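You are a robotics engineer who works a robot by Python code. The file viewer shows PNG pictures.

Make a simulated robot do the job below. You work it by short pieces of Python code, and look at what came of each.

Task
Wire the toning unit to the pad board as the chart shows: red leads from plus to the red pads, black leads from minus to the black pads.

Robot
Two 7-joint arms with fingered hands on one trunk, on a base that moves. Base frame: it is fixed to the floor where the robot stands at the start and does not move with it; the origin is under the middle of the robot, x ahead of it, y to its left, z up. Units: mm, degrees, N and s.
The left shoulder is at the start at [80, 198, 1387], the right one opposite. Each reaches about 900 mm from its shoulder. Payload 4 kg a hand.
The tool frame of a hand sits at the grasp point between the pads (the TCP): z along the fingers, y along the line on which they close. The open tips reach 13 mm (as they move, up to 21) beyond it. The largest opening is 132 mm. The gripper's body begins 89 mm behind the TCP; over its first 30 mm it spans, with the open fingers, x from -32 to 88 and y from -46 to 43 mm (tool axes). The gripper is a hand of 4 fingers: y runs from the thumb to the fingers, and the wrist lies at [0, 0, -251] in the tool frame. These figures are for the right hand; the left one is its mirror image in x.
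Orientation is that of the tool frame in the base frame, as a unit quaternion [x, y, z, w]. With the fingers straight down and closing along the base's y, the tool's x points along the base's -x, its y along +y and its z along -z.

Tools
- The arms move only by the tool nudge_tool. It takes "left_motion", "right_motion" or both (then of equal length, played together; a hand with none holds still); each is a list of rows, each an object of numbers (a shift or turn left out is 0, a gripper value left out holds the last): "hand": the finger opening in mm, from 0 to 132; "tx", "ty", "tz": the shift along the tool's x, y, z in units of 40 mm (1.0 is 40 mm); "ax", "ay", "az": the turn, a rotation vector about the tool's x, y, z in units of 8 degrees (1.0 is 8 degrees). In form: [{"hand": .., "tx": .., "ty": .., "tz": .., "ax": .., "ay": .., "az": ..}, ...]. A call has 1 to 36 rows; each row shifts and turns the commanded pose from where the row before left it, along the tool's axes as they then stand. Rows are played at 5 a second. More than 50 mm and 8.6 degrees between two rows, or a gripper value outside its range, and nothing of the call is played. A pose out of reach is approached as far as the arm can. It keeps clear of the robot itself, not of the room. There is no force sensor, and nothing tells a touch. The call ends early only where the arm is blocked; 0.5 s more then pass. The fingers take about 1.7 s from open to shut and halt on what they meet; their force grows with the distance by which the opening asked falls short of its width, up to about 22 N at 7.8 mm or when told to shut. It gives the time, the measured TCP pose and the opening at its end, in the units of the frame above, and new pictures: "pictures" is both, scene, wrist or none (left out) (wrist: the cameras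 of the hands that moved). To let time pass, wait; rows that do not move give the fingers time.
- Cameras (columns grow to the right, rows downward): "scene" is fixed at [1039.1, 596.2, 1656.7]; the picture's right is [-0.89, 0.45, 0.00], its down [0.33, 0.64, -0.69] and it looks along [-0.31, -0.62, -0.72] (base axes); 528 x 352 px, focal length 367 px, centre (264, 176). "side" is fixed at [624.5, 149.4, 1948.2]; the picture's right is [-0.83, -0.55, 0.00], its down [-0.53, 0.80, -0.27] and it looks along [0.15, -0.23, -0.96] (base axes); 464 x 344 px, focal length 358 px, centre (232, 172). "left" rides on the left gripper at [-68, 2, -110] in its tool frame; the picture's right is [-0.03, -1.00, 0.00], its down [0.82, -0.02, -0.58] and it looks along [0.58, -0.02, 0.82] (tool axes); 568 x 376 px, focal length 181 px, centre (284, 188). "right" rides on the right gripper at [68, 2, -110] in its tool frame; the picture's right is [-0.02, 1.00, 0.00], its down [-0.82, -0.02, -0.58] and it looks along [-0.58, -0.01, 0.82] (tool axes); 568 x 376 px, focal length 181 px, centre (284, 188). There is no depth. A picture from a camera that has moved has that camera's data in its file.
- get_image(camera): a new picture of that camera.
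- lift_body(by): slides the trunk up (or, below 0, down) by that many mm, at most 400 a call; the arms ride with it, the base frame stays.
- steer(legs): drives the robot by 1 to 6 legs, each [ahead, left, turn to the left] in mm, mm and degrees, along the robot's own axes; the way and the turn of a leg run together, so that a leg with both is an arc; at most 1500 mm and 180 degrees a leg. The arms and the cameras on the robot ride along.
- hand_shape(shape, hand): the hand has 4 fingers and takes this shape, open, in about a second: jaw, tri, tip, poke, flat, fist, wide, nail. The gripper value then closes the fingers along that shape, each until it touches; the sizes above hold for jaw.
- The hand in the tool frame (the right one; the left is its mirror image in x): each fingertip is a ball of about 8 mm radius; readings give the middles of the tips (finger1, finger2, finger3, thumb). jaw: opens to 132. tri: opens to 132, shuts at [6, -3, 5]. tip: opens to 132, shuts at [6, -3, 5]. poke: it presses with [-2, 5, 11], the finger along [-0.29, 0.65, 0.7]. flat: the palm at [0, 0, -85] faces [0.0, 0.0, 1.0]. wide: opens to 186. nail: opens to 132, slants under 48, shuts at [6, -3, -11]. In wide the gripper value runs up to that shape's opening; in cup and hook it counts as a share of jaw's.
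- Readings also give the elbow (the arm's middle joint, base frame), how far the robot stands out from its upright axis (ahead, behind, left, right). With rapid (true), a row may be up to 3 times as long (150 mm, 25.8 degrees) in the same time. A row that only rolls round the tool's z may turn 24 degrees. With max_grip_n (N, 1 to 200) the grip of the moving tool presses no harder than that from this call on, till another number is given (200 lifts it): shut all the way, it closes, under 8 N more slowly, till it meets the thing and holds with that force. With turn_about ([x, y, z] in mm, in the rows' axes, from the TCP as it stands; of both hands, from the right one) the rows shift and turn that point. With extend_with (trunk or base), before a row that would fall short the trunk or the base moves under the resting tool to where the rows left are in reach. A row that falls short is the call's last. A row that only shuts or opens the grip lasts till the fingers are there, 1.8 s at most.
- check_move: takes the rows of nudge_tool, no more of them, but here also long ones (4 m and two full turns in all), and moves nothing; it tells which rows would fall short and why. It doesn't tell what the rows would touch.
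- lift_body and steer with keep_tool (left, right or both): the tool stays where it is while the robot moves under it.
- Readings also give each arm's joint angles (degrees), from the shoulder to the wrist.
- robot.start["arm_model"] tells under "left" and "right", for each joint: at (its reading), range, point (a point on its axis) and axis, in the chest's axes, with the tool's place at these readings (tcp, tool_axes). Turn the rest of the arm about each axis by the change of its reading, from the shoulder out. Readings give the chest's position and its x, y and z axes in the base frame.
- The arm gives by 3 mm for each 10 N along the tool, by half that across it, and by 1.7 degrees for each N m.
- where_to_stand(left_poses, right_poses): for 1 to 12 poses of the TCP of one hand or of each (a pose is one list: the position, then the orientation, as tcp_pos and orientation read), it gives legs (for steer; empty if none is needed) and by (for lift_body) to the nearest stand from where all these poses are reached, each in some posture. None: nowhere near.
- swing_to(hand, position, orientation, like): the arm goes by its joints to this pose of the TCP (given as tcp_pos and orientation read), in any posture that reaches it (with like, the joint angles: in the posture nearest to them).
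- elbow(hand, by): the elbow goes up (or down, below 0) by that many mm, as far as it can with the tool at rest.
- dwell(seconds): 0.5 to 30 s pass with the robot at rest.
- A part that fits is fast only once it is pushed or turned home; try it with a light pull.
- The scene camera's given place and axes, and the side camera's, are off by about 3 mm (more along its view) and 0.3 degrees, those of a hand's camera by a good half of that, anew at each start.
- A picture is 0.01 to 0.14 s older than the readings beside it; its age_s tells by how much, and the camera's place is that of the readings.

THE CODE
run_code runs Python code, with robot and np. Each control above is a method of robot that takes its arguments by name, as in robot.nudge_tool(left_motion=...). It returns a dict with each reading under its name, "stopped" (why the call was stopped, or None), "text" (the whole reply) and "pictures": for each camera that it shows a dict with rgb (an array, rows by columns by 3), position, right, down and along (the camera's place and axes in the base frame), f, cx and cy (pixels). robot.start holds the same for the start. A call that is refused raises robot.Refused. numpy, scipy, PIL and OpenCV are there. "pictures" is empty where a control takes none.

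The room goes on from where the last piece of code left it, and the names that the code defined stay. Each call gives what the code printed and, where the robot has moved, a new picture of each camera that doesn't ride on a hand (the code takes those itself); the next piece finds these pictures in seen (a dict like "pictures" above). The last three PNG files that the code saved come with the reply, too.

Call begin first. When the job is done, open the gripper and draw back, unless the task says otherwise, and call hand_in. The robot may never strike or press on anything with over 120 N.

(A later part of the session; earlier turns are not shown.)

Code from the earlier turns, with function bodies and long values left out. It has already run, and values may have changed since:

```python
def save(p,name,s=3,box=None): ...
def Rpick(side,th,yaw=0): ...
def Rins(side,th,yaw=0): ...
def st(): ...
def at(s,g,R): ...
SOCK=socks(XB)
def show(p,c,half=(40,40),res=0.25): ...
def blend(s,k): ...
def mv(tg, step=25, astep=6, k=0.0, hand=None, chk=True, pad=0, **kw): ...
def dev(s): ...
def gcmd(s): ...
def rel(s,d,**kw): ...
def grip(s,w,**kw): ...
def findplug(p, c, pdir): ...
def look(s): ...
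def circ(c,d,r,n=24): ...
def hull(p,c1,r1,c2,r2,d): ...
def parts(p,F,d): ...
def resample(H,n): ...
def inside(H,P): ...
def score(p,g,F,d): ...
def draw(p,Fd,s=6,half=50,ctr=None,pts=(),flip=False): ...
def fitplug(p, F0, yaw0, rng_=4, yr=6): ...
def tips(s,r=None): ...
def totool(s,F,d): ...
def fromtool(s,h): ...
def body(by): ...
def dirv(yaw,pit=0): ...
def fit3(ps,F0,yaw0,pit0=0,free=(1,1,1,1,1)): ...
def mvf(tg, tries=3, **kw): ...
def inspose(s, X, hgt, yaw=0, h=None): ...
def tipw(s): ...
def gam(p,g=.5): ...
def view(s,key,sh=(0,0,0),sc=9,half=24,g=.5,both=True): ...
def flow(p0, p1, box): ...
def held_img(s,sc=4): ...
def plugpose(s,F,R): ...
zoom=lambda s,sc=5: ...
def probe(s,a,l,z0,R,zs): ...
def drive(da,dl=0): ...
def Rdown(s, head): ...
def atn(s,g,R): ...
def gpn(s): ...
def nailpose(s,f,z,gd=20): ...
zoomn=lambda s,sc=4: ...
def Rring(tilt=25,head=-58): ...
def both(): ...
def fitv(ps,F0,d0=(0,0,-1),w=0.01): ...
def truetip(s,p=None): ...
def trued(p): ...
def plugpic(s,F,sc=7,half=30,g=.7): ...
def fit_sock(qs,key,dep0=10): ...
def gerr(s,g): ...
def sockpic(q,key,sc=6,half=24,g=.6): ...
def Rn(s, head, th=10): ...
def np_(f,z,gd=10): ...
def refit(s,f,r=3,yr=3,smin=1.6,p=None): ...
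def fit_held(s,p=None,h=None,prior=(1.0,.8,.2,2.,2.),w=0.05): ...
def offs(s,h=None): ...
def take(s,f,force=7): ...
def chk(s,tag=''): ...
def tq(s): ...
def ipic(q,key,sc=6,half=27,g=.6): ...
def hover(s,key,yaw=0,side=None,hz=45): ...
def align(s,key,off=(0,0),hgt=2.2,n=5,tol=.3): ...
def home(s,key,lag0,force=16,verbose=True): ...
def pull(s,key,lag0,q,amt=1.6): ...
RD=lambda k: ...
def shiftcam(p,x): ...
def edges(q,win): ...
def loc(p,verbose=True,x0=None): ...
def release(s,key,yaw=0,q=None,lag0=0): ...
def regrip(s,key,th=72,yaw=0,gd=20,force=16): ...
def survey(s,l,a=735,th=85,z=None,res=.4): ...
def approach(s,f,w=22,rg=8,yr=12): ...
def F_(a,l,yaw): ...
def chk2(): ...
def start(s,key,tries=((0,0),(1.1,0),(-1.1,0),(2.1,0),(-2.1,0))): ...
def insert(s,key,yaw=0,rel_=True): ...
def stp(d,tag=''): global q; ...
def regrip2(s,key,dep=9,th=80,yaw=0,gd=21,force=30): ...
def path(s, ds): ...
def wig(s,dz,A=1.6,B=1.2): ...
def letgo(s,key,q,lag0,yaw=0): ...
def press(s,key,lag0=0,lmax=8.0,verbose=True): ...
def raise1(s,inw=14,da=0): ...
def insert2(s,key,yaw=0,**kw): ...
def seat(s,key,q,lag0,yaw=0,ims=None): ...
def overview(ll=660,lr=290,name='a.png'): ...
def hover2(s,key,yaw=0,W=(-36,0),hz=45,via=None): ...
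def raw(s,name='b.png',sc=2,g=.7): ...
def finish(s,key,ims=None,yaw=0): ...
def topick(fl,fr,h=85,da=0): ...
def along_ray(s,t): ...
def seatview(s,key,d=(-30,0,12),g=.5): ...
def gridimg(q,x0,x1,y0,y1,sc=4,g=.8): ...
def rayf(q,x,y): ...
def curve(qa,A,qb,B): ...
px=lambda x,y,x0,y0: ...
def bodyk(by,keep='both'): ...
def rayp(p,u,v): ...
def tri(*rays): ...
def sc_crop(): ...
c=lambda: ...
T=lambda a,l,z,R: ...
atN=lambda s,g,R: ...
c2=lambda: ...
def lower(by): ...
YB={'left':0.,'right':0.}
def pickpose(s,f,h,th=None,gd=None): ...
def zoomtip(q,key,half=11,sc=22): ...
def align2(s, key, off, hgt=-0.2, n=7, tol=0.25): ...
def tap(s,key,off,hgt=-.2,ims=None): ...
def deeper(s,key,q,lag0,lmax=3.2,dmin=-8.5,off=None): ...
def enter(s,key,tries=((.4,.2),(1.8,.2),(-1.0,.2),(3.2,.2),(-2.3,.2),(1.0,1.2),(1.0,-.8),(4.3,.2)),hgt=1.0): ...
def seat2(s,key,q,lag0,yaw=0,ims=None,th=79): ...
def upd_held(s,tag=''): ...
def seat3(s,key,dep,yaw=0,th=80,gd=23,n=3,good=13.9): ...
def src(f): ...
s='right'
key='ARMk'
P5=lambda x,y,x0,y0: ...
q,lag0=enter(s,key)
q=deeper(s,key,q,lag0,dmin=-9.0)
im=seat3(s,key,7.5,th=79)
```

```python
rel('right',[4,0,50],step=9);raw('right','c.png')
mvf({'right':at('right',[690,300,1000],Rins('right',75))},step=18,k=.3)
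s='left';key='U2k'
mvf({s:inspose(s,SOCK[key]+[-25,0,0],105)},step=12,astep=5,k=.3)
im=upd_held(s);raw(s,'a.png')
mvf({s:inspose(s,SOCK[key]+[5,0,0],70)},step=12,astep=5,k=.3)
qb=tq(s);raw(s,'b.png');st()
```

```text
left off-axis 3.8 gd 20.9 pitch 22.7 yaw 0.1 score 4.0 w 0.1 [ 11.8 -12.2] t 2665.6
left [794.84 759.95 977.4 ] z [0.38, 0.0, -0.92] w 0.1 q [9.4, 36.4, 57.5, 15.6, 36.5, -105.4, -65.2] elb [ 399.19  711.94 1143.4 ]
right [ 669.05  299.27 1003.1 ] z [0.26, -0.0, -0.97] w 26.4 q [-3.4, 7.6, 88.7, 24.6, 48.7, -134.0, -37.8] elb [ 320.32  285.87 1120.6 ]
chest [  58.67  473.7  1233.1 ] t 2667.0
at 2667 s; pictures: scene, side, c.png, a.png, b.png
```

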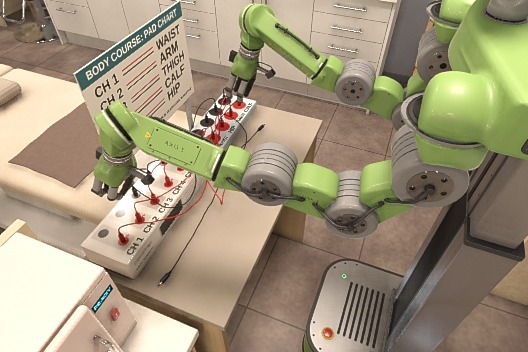

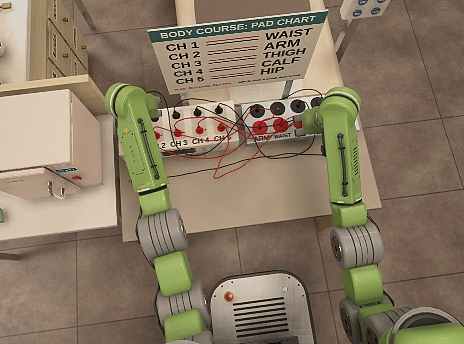

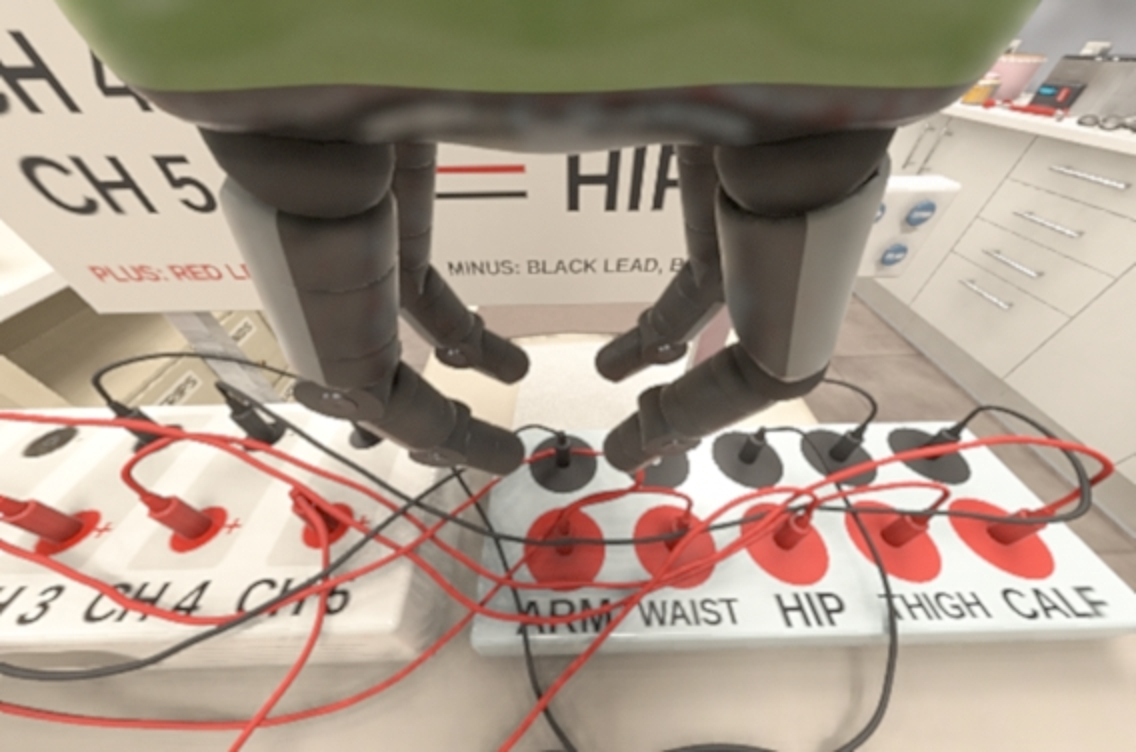

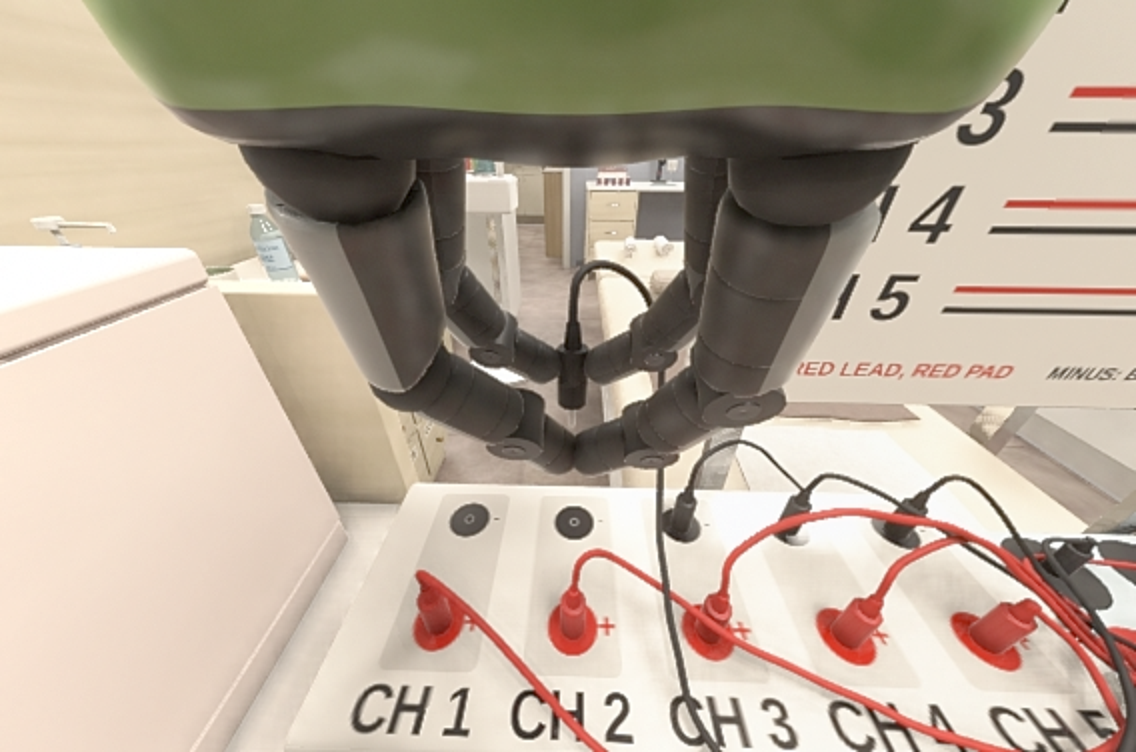

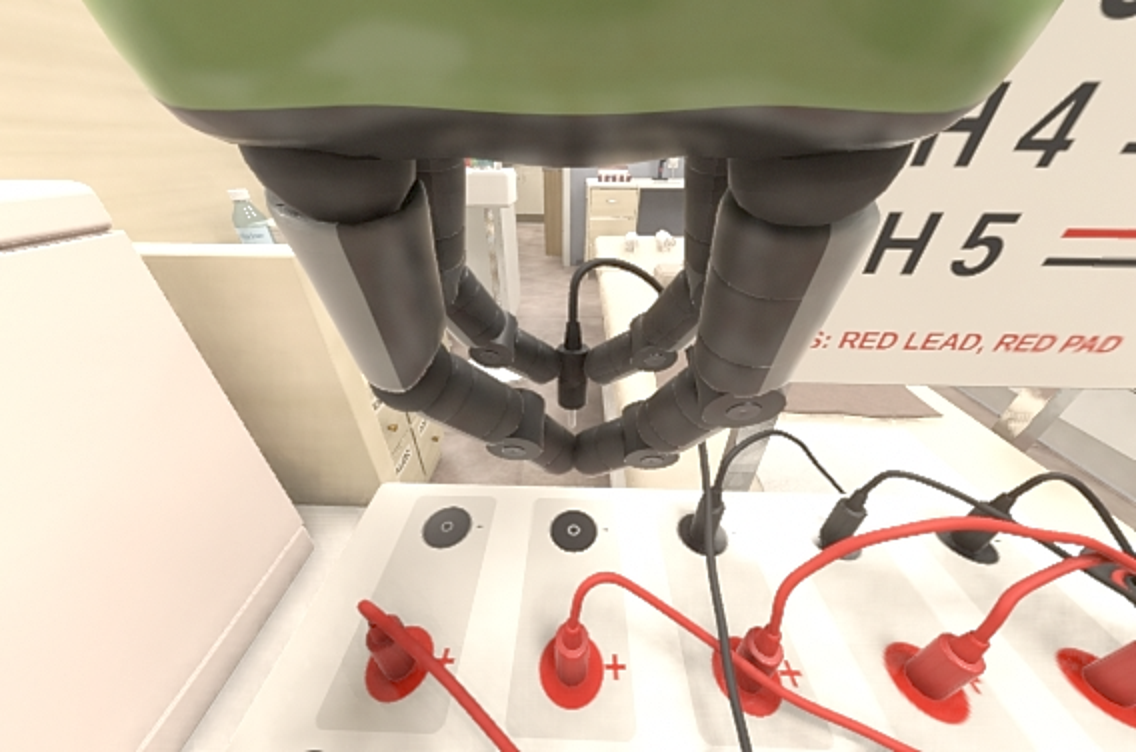

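```python
mv({s:inspose(s,SOCK[key]+[8,0,0],30)},step=9)
mv({s:inspose(s,SOCK[key]+[5,0,0],14)},step=7)
im=upd_held(s)
mv({s:inspose(s,SOCK[key]+[0,0,0],7)},step=4)
raw(s)
q,lag0=enter(s,key)
q=deeper(s,key,q,lag0,dmin=-9.0)
save(ipic(q,key),'a.png',1.5);raw(s)
```

```text
left off-axis 3.9 gd 20.9 pitch 22.5 yaw 0.1 score 3.7 w 0.1 [ 11.8 -12.2] t 2669.7
  aligned2 [-0.13 -0.85 -0.43] lag [-0.67  0.67 -1.26] 6
  in (0.4, 0.2) 0.2 -0.8 -1.2/0.5 | 0.4 -0.0 -2.1/0.9 | 0.3 -0.2 -3.1/1.2 | 0.9 -0.1 -3.8/1.8
  in hand now off-axis 4.4 gd 21.0 pitch 21.5 yaw 0.2 [ 0.5  0.   0.  -0.1  1. ]
  deeper -4.4/2.4/g24 | -5.4/2.5/g23 | -6.3/2.8/g23 | -8.8/1.6/g23 | -8.9/2.7/g23 | -9.6/3.1/g23
at 2682 s; pictures: scene, side, a.png, b.png
```

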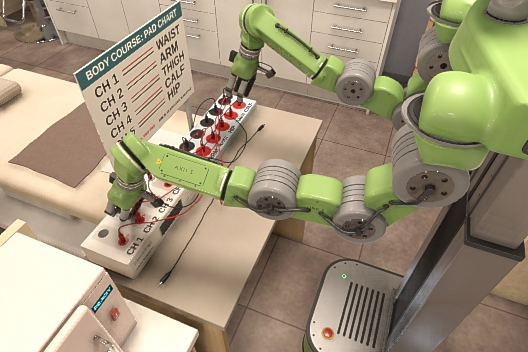

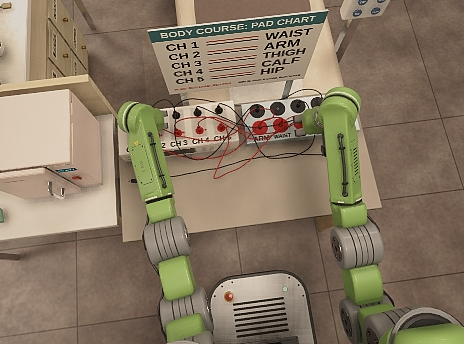

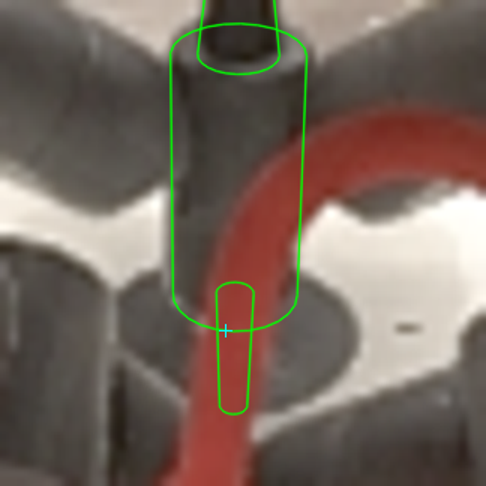

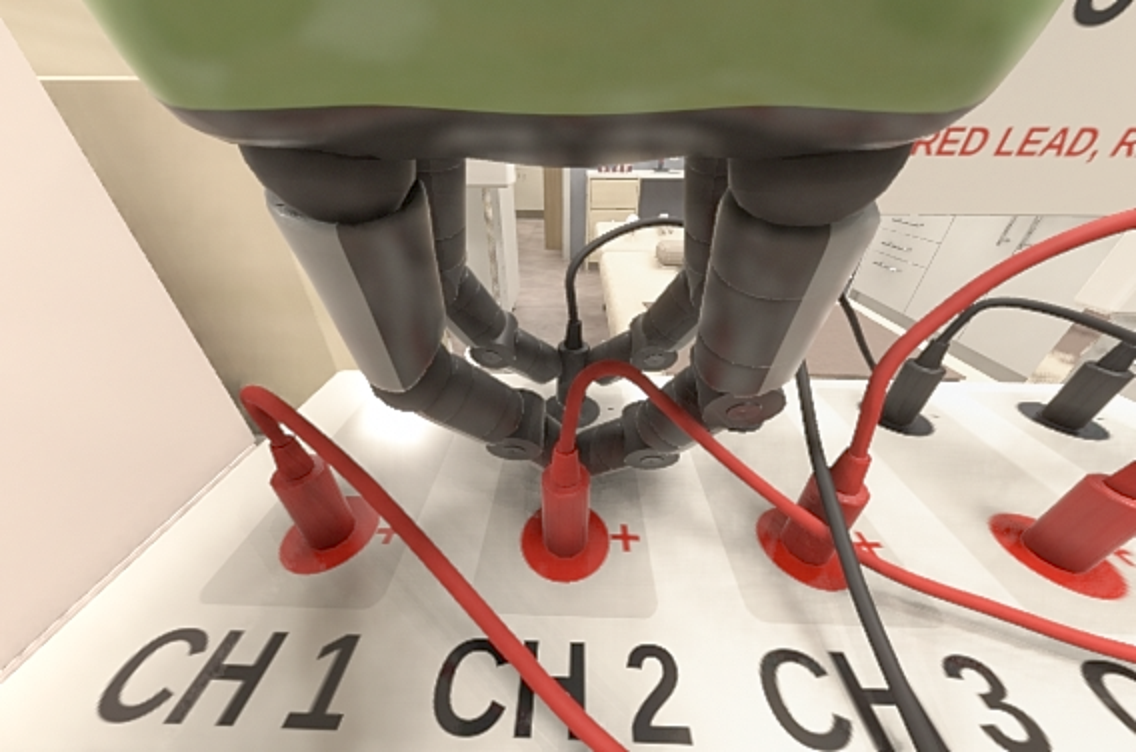

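```python
im=seat2(s,key,q,lag0,th=80);save(im,'a.png',1.2);raw(s);st()
```

```text
seat U2k [ 7.76  0.85 -0.17] [7.97 0.53 0.74]
  regrip err [-0.06  0.22 -0.08] lag0 [ 1.25  1.31 -0.5 ]
  press p -9.2/0.6/x-0.3 | p -9.5/2.3/x0.2 | p -10.1/3.3/x0.5 | w -10.9/3.7/x0.9 | w -11.6/4.3/x1.4 | w -12.1/5.1/x1.1 | w -12.5/6.0/x1.5 | w -13.8/5.7/x1.6 | w -15.6/4.8/x0.8 | w -16.0/5.8/x1.1 | w -16.7/6.1/x1.6 | w -16.9/6.9/x2.1 | w -16.9/7.8/x1.8
  seat U2k [14.56  0.78  0.2 ] [14.26  0.85  0.04]
U2k depth 14.4
left [745.09 758.81 968.7 ] z [0.17, -0.01, -0.99] w 25.0 q [9.4, 39.1, 57.1, 13.7, 45.3, -124.3, -55.3] elb [ 403.31  714.85 1149.1 ]
right [ 670.18  299.35 1002.3 ] z [0.26, -0.0, -0.97] w 26.4 q [-3.3, 8.5, 91.2, 20.6, 48.0, -132.9, -38.5] elb [ 318.1   285.15 1124.2 ]
chest [  60.24  474.59 1225.9 ] t 2721.5
at 2722 s; pictures: scene, side, a.png, b.png
```

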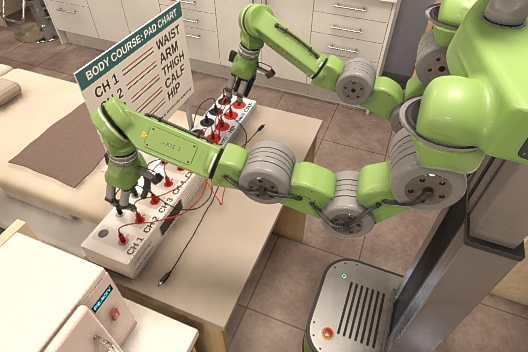

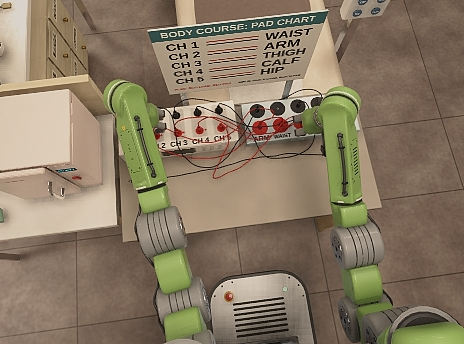

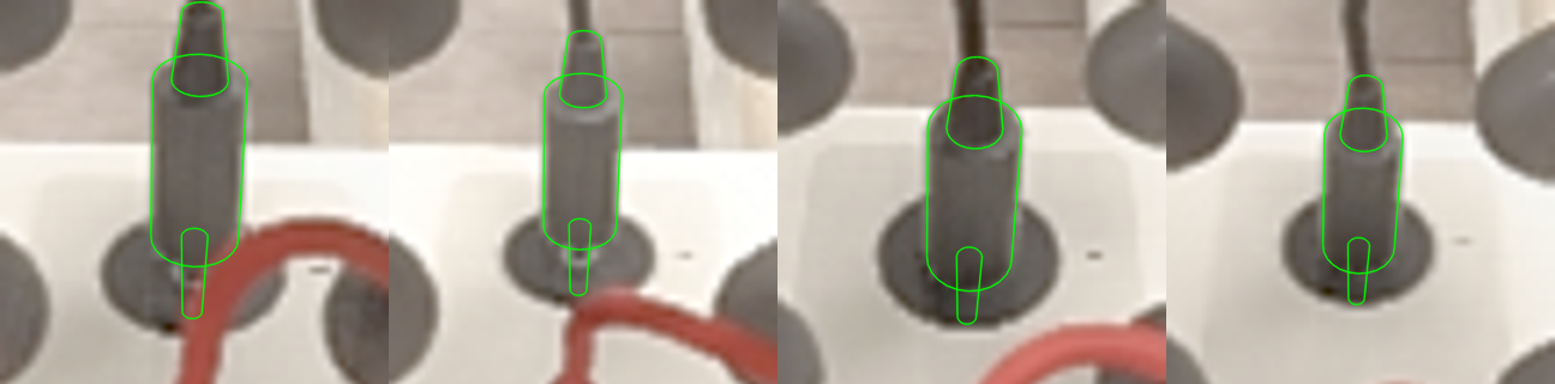

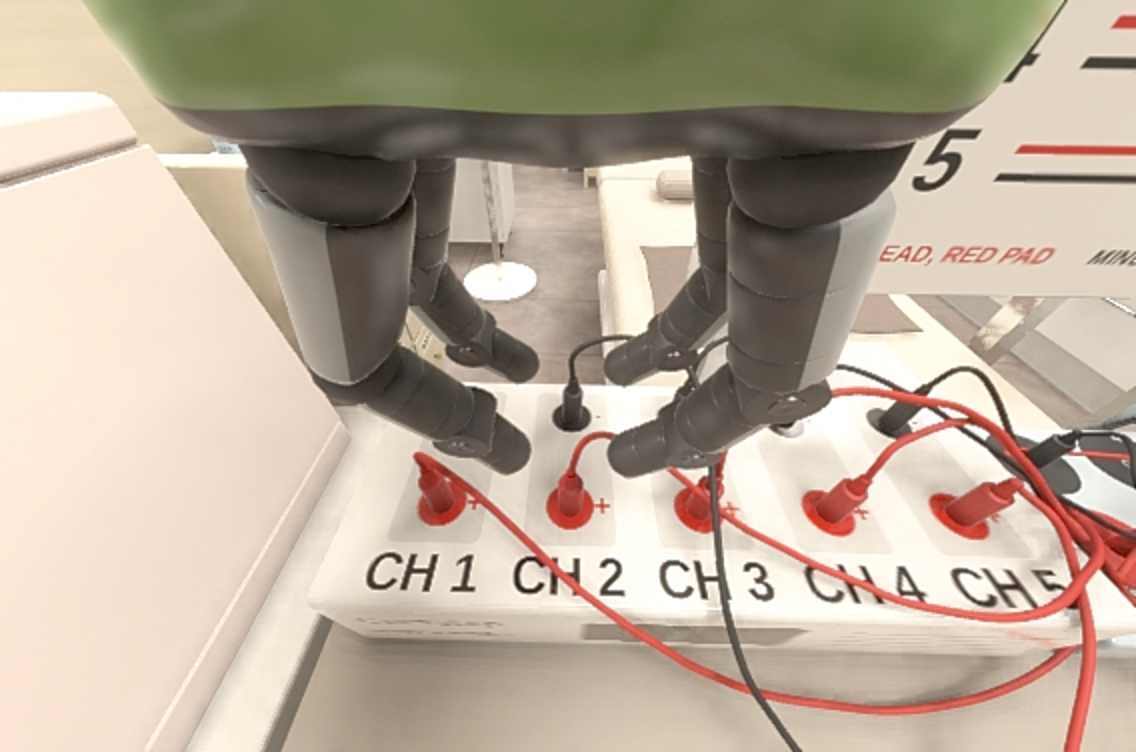

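```python
rel('left',[4,0,50],step=10)
body(40)
mvf({'left':at('left',[640,720,1020],Rins('left',72)),'right':at('right',[640,260,995],Rins('right',72))},step=20,k=.3,hand=60)
pl=look('left');pr=look('right')
save(show(pl,(630,690,802),(90,260),0.5),'a.png',1.3)
save(show(pr,(630,300,802),(90,260),0.5),'b.png',1.3)
save(np.hstack([gam(pl,.8)['rgb'][::-1,::-1][120:],gam(pr,.8)['rgb'][::-1,::-1][120:]]),'c.png',1.7)
st()
```

```text
left [ 621.98  720.07 1020.4 ] z [0.31, 0.01, -0.95] w 59.4 q [7.0, -9.0, 96.5, 40.5, 56.6, -141.4, -40.5] elb [ 280.02  685.81 1100.2 ]
right [619.37 260.57 996.4 ] z [0.3, 0.01, -0.95] w 60.1 q [2.2, -12.5, 96.4, 40.9, 52.6, -136.2, -40.8] elb [ 269.87  267.32 1094.1 ]
chest [  59.65  473.91 1237.6 ] t 2726.3
at 2726 s; pictures: scene, side, a.png, b.png, c.png
```

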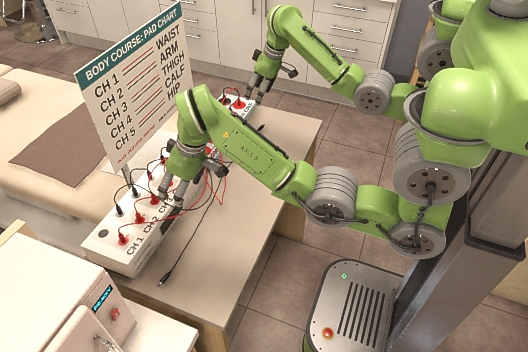

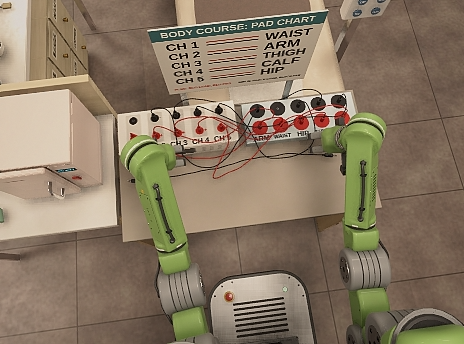

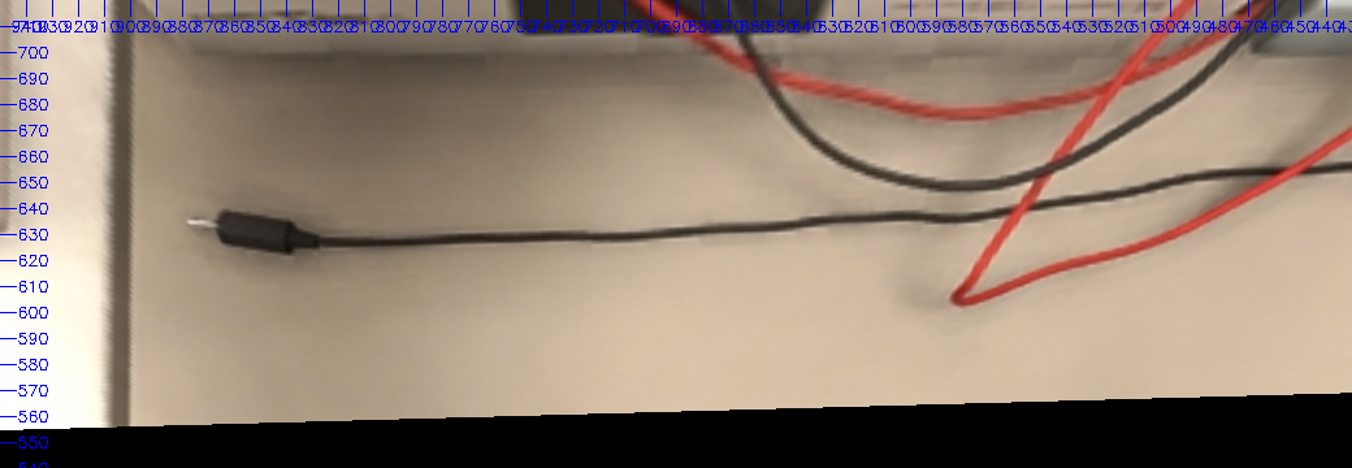

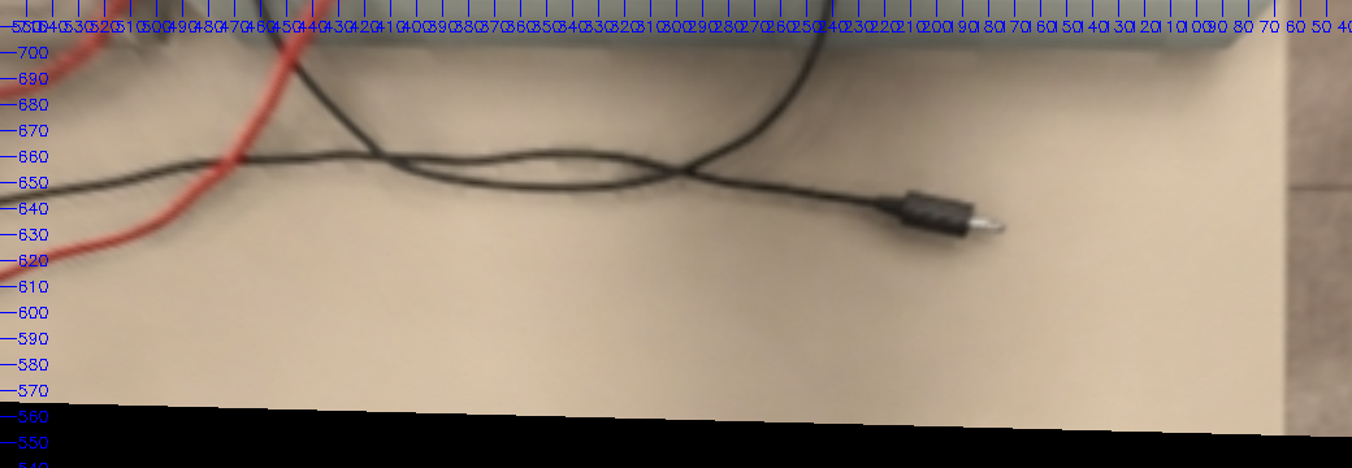

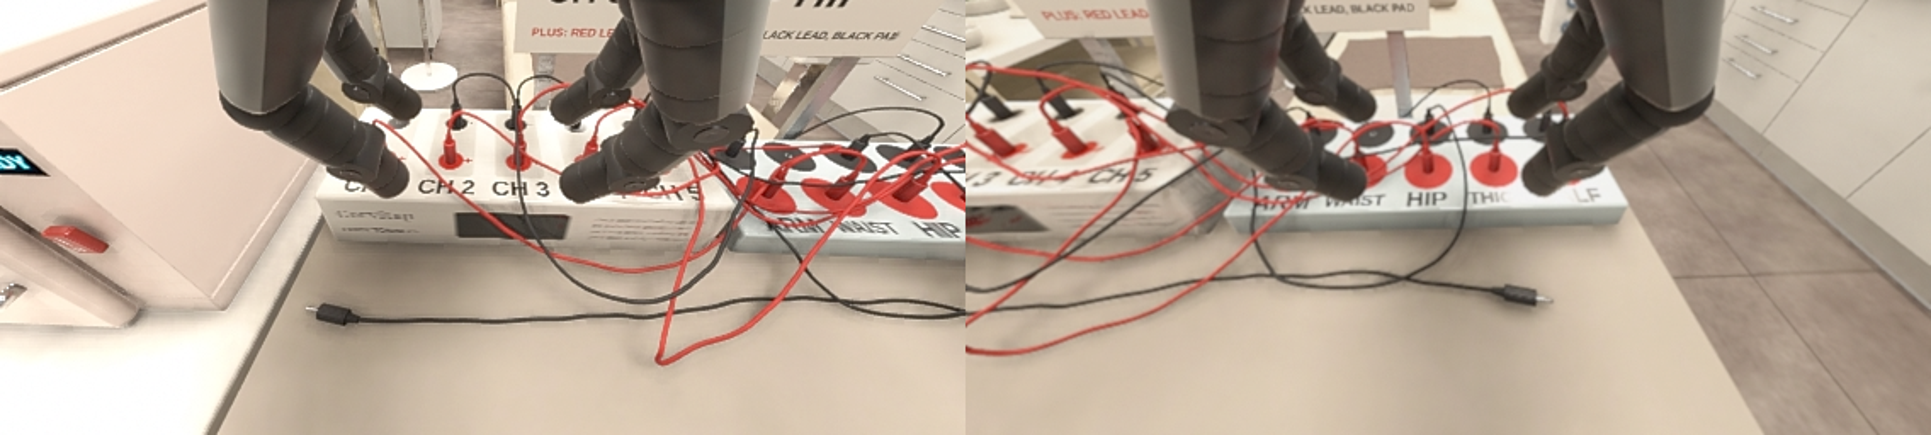

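```python
body(25)
YB['left']=-4
fl=F_(633,865,82)
mvf({'left':pickpose('left',fl,85,th=55)},step=20,astep=6,k=.3,hand=20)
pl=look('left');save(show(pl,(635,840,804),(60,70),0.25),'b.png',1)
fl,p=approach('left',fl,w=20,rg=8)
save(draw(gam(p,.7),[fl[:2]],5,70,pts=tips('left')),'a.png',1);st()
```

```text
fit [632.8  863.79] 81.3 score 4.2 dev [-0.02 -1.12 -0.32]
  fit [632.77 863.58] 81.3 score 4.5 dev [-0.22 -0.59  0.5 ]
left [628.3  842.58 840.5 ] z [0.21, 0.93, -0.31] w 20.7 q [-7.6, 3.3, 34.0, 46.7, -41.5, -100.4, -144.8] elb [277.87 648.59 988.2 ]
right [ 618.94  259.76 1020.3 ] z [0.3, 0.01, -0.95] w 60.1 q [2.1, -12.8, 95.2, 42.3, 52.4, -136.1, -40.9] elb [ 270.32  269.05 1116.1 ]
chest [  59.42  474.11 1267.2 ] t 2735.1
at 2735 s; pictures: scene, side, b.png, a.png
```

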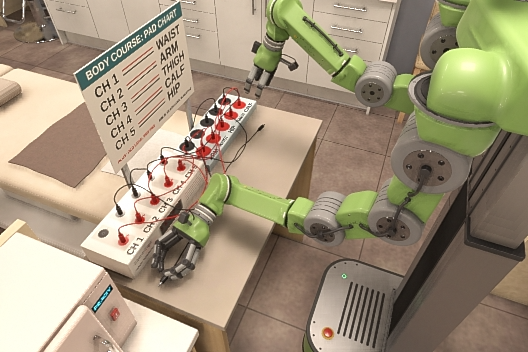

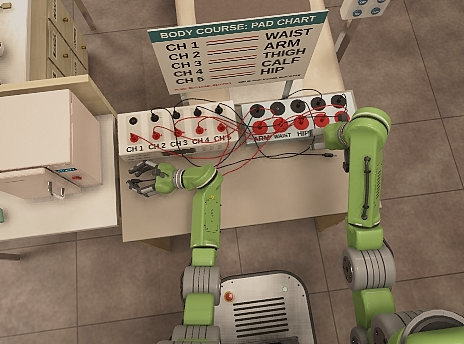

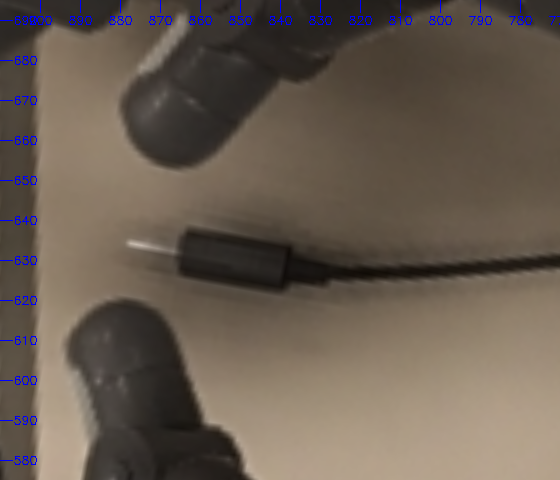

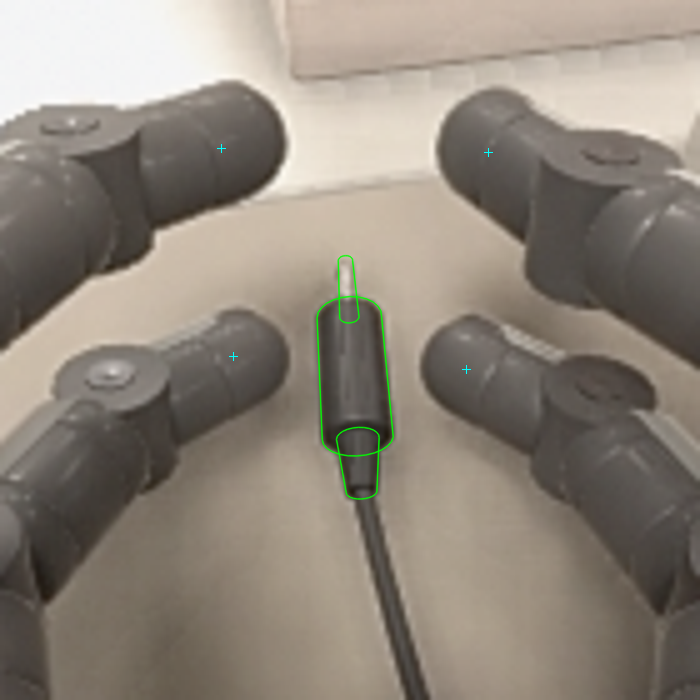

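```python
YB['left']=-2
im=take('left',fl);save(im,'a.png',1);YB['left']=0
mvf({'left':at('left',[570,838,838],Rpick('left',60,-6))},step=10,astep=4,k=.3)
i2=upd_held('left');save(i2,'b.png',1);st()
```

```text
fit [633.67 863.55] 81.1 score 4.5 dev [ 0.29  0.21 -1.06]
  fit [633.34 863.97] 81.2 score 4.4 dev [0.28 0.43 1.34]
  l shift 0.37
  grip 0.4 [[18.6, 12.7, 5.8], [17.9, -14.2, 6.1]]
  before off-axis 2.6 gd 21.8 pitch 18.0 yaw 2.1 
  after  off-axis 3.1 gd 21.7 pitch 19.5 yaw 1.9 3.1 [[18.3, 11.0, 5.6], [17.5, -12.6, 5.4]]
left off-axis 3.1 gd 21.6 pitch 19.8 yaw 1.9 score 3.6 w 0.5 [ 11.  -12.6] t 2741.2
left [569.09 840.78 856.9 ] z [0.09, 0.86, -0.5] w 0.5 q [-6.0, -8.9, 45.6, 59.1, -22.6, -113.9, -147.2] elb [238.37 659.08 988.3 ]
right [ 618.64  259.88 1020.4 ] z [0.3, 0.01, -0.95] w 60.1 q [2.1, -12.7, 95.2, 42.3, 52.4, -136.1, -40.9] elb [ 270.32  269.05 1116.1 ]
chest [  58.85  474.21 1267.2 ] t 2741.2
at 2741 s; pictures: scene, side, a.png, b.png
```

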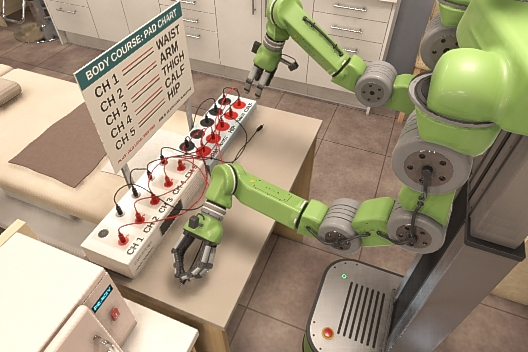

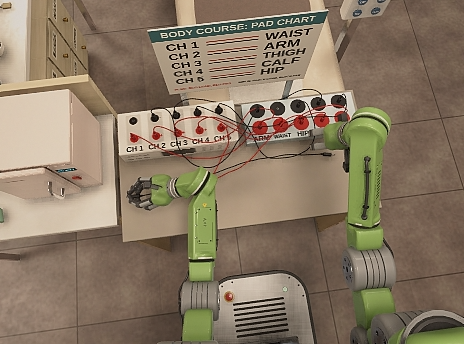

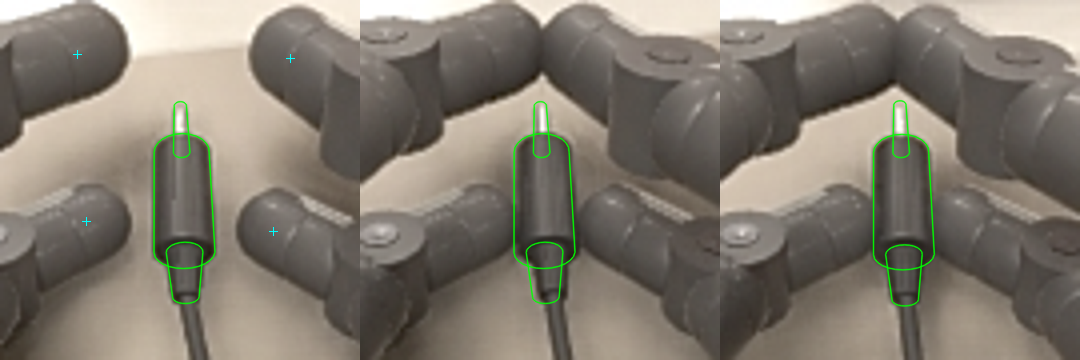

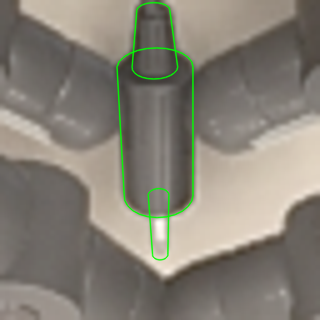

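```python
drive(-100)
g=gcmd('left');mvf({'left':at('left',[g[0]-15,840,845],Rpick('left',55,2))},step=10,astep=4,k=.3)
im=upd_held('left');st()
mvf({'right':at('right',[610,280,990],Rins('right',72))},step=20,k=.3)
pr=look('right');save(show(pr,(620,340,802),(90,240),0.5),'b.png',1.3);save(im,'a.png',1)
```

```text
chest [ -46.09  473.61 1266.8 ] [327.9, 345.3, -49.4]
left off-axis 3.3 gd 21.6 pitch 20.8 yaw 2.0 score 3.9 w 0.7 [ 11.  -12.6] t 2744.4
left [451.91 843.   863.9 ] z [-0.03, 0.82, -0.57] w 0.7 q [-4.2, -7.2, 48.1, 57.8, -12.2, -124.8, -139.7] elb [149.97 660.13 996.4 ]
right [ 516.2   261.08 1020.6 ] z [0.31, 0.01, -0.95] w 60.1 q [2.0, -13.0, 95.0, 42.8, 52.0, -135.8, -41.1] elb [ 164.05  271.33 1117.9 ]
chest [ -45.38  473.66 1266.8 ] t 2744.4
at 2746 s; pictures: scene, side, b.png, a.png
```

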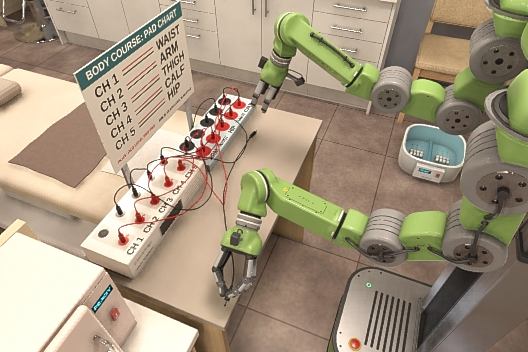

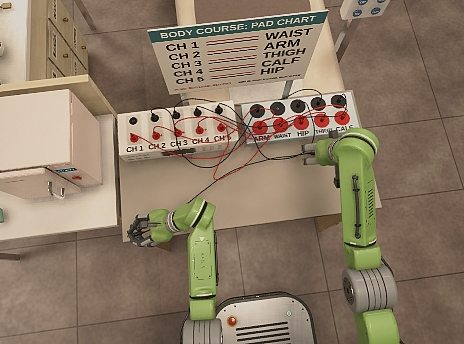

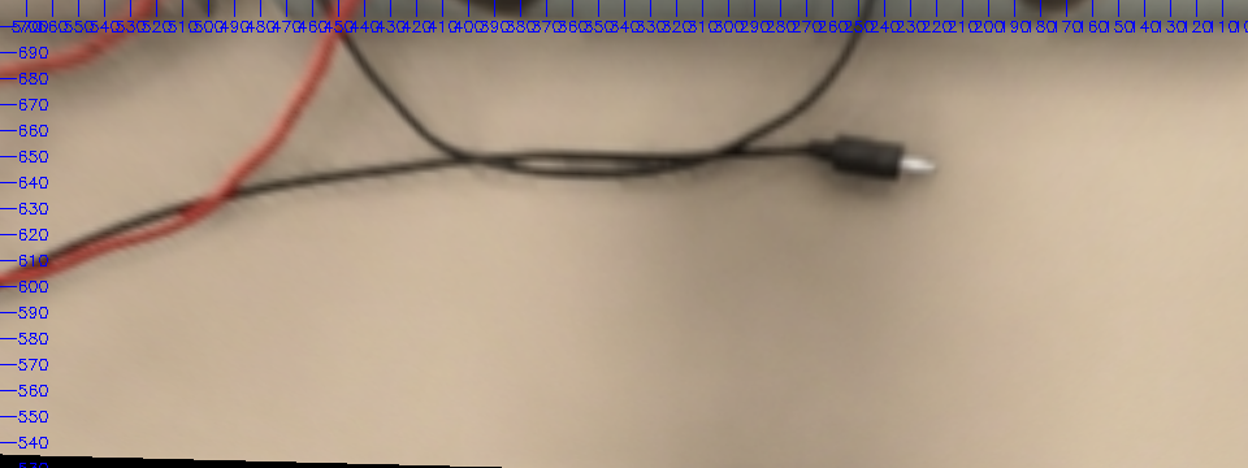

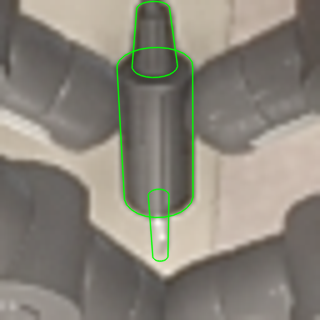

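```python
drive(100)
g=gcmd('left');mvf({'left':at('left',[505,815,850],Rpick('left',50,0))},step=10,astep=4,k=.3)
im=upd_held('left')
s='right'
mvf({s:at(s,[667,238,880],Rins(s,88))},step=16,astep=5,k=.3,hand=0) if False else None
grip(s,6,max_grip_n=7)
mvf({s:at(s,[667,238,880],Rins(s,88))},step=16,astep=5,k=.3)
pr=look(s);fr,p=refit(s,F_(648,233,-97),6,8,p=pr)
save(show(pr,(650,260,804),(60,90),0.25),'b.png',1.3);raw(s,'a.png');st()
```

```text
chest [  55.1   474.02 1264.5 ] [392.5, 268.5, -49.2]
left off-axis 3.3 gd 21.5 pitch 20.8 yaw 1.8 score 3.9 w 0.6 [ 11.  -11.8] t 2749.7
  fit [652.32 233.55] -101.6 score 0.8 dev [1.37 0.66 0.02]
Traceback (most recent call last):
  File "code251", line 8, in <module>
    pr=look(s);fr,p=refit(s,F_(648,233,-97),6,8,p=pr)
                    ~~~~~^^^^^^^^^^^^^^^^^^^^^^^^^^^^
  File "code87", line 10, in refit
    save(draw(p,[n[:2]],5,70,pts=tips(s)),'a.png',1);raise RuntimeError('poor fit')
                                                     ^^^^^^^^^^^^^^^^^^^^^^^^^^^^^^
RuntimeError: poor fit
at 2755 s; pictures: scene, side, a.png
```

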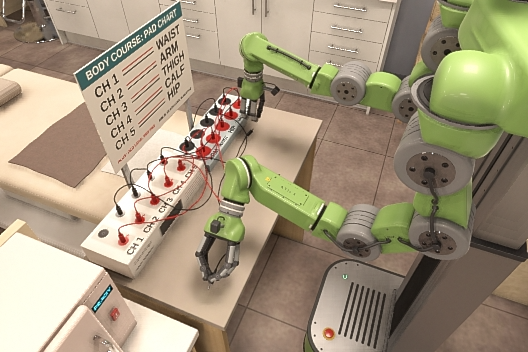

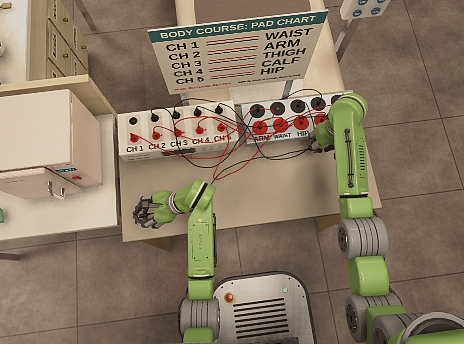

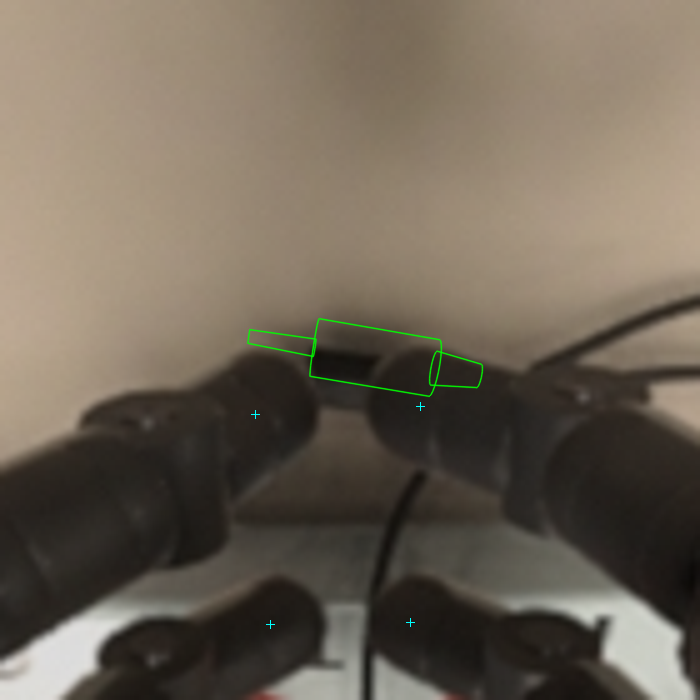

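```python
mvf({s:at(s,[684,238,900],Rins(s,88))},step=12,k=.3)
pr=look(s);fr,p=refit(s,F_(648,233,-97),6,8,p=pr)
save(show(pr,(650,260,804),(60,90),0.25),'b.png',1.3);raw(s,'a.png');st()
```

```text
fit [650.8  221.87] -104.1 score 1.1 dev [ 0.34 -0.06  0.23]
Traceback (most recent call last):
  File "code252", line 2, in <module>
    pr=look(s);fr,p=refit(s,F_(648,233,-97),6,8,p=pr)
                    ~~~~~^^^^^^^^^^^^^^^^^^^^^^^^^^^^
  File "code87", line 10, in refit
    save(draw(p,[n[:2]],5,70,pts=tips(s)),'a.png',1);raise RuntimeError('poor fit')
                                                     ^^^^^^^^^^^^^^^^^^^^^^^^^^^^^^
RuntimeError: poor fit
at 2760 s; pictures: scene, side, a.png
```

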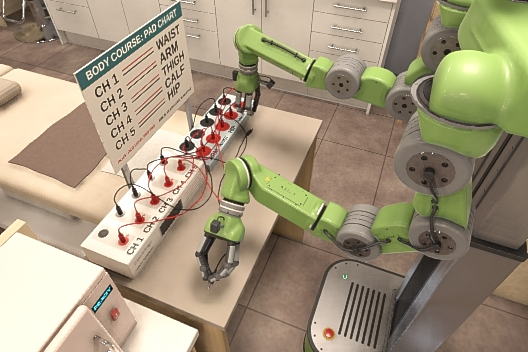

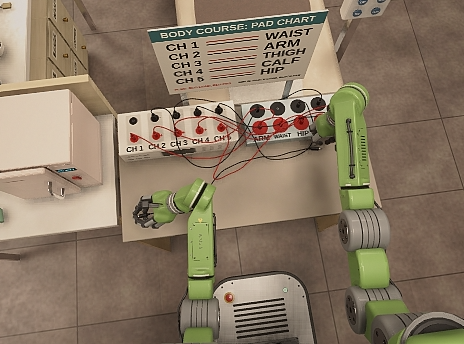

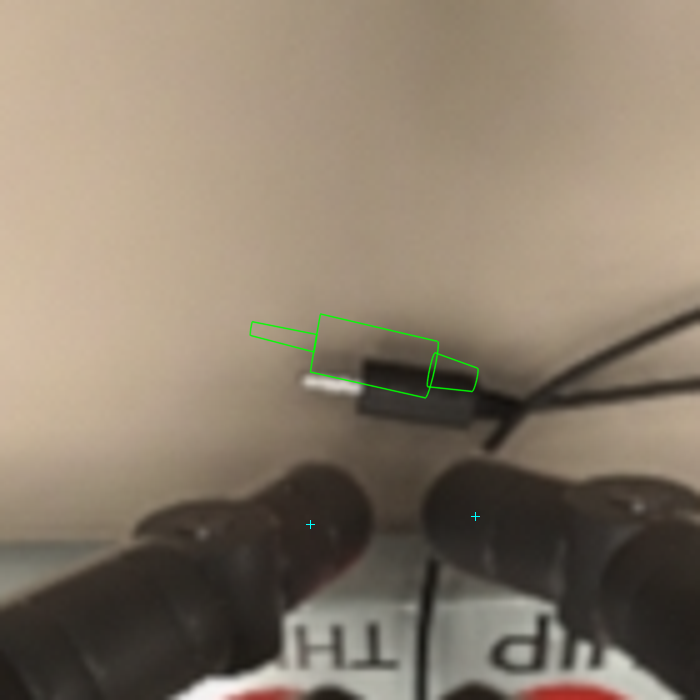

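```python
fr,p=refit(s,F_(660,233,-97),6,8,p=pr)
save(show(pr,(650,270,804),(60,100),0.25),'b.png',1.3);raw(s,'a.png');st()
```

```text
fit [660.46 231.35] -100.2 score 2.4 dev [ 0.34 -0.06  0.23]
left [505.59 823.36 865.9 ] z [0.0, 0.77, -0.64] w 0.6 q [-5.9, -21.2, 56.4, 68.4, -4.9, -129.5, -139.9] elb [199.25 665.   993.1 ]
right [666.32 237.91 904.7 ] z [0.04, 0.01, -1.0] w 5.1 q [3.9, 17.2, 64.4, 23.1, 46.3, -128.4, -48.3] elb [ 351.68  260.07 1114.6 ]
chest [  54.53  473.06 1264.2 ] t 2759.5
at 2760 s; pictures: b.png, a.png
```

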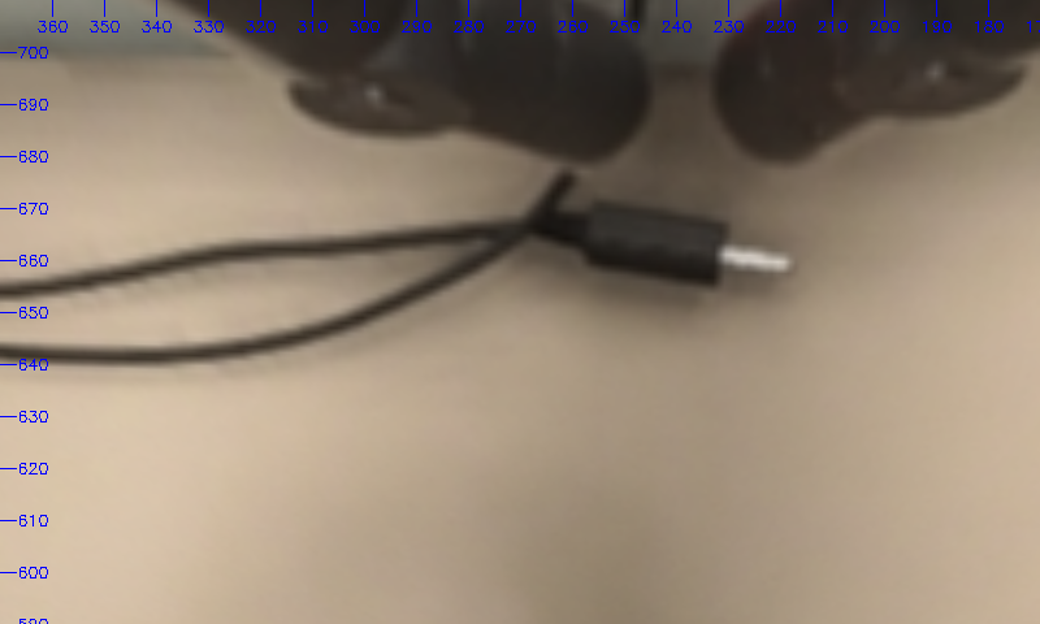

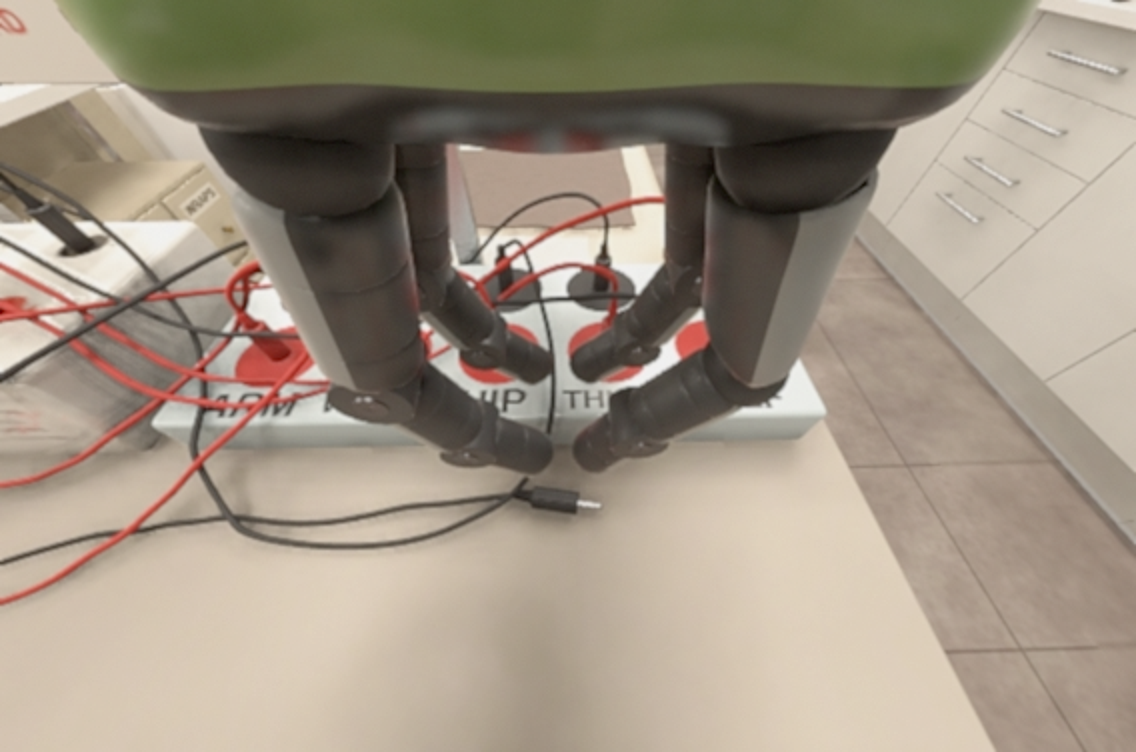

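```python
grip(s,1,max_grip_n=5)
R=Rins(s,89,-10);c0=fr[0]-fr[1]*7   # middle of the cage on the plug's axis
def cage(z,d=(0,0)): return (np.array([c0[0]+d[0],c0[1]+d[1],z])-R@np.array([0,0,5.]),R)
mv({s:cage(850)},step=10,astep=4,k=.3)
mv({s:cage(828)},step=7)
pr=look(s);save(draw(gam(pr,.7),[fr[:2]],5,70,pts=tips(s),flip=True),'a.png',1);print(dev(s)[:3],tips(s).round(1))
```

```text
[-1.62 -0.15  0.6 ] [[644.9 247.3 827.9]
 [680.8 240.9 828.1]
 [679.  229.4 828.4]
 [643.1 236.3 827.7]]
at 2763 s; pictures: scene, side, a.png
```

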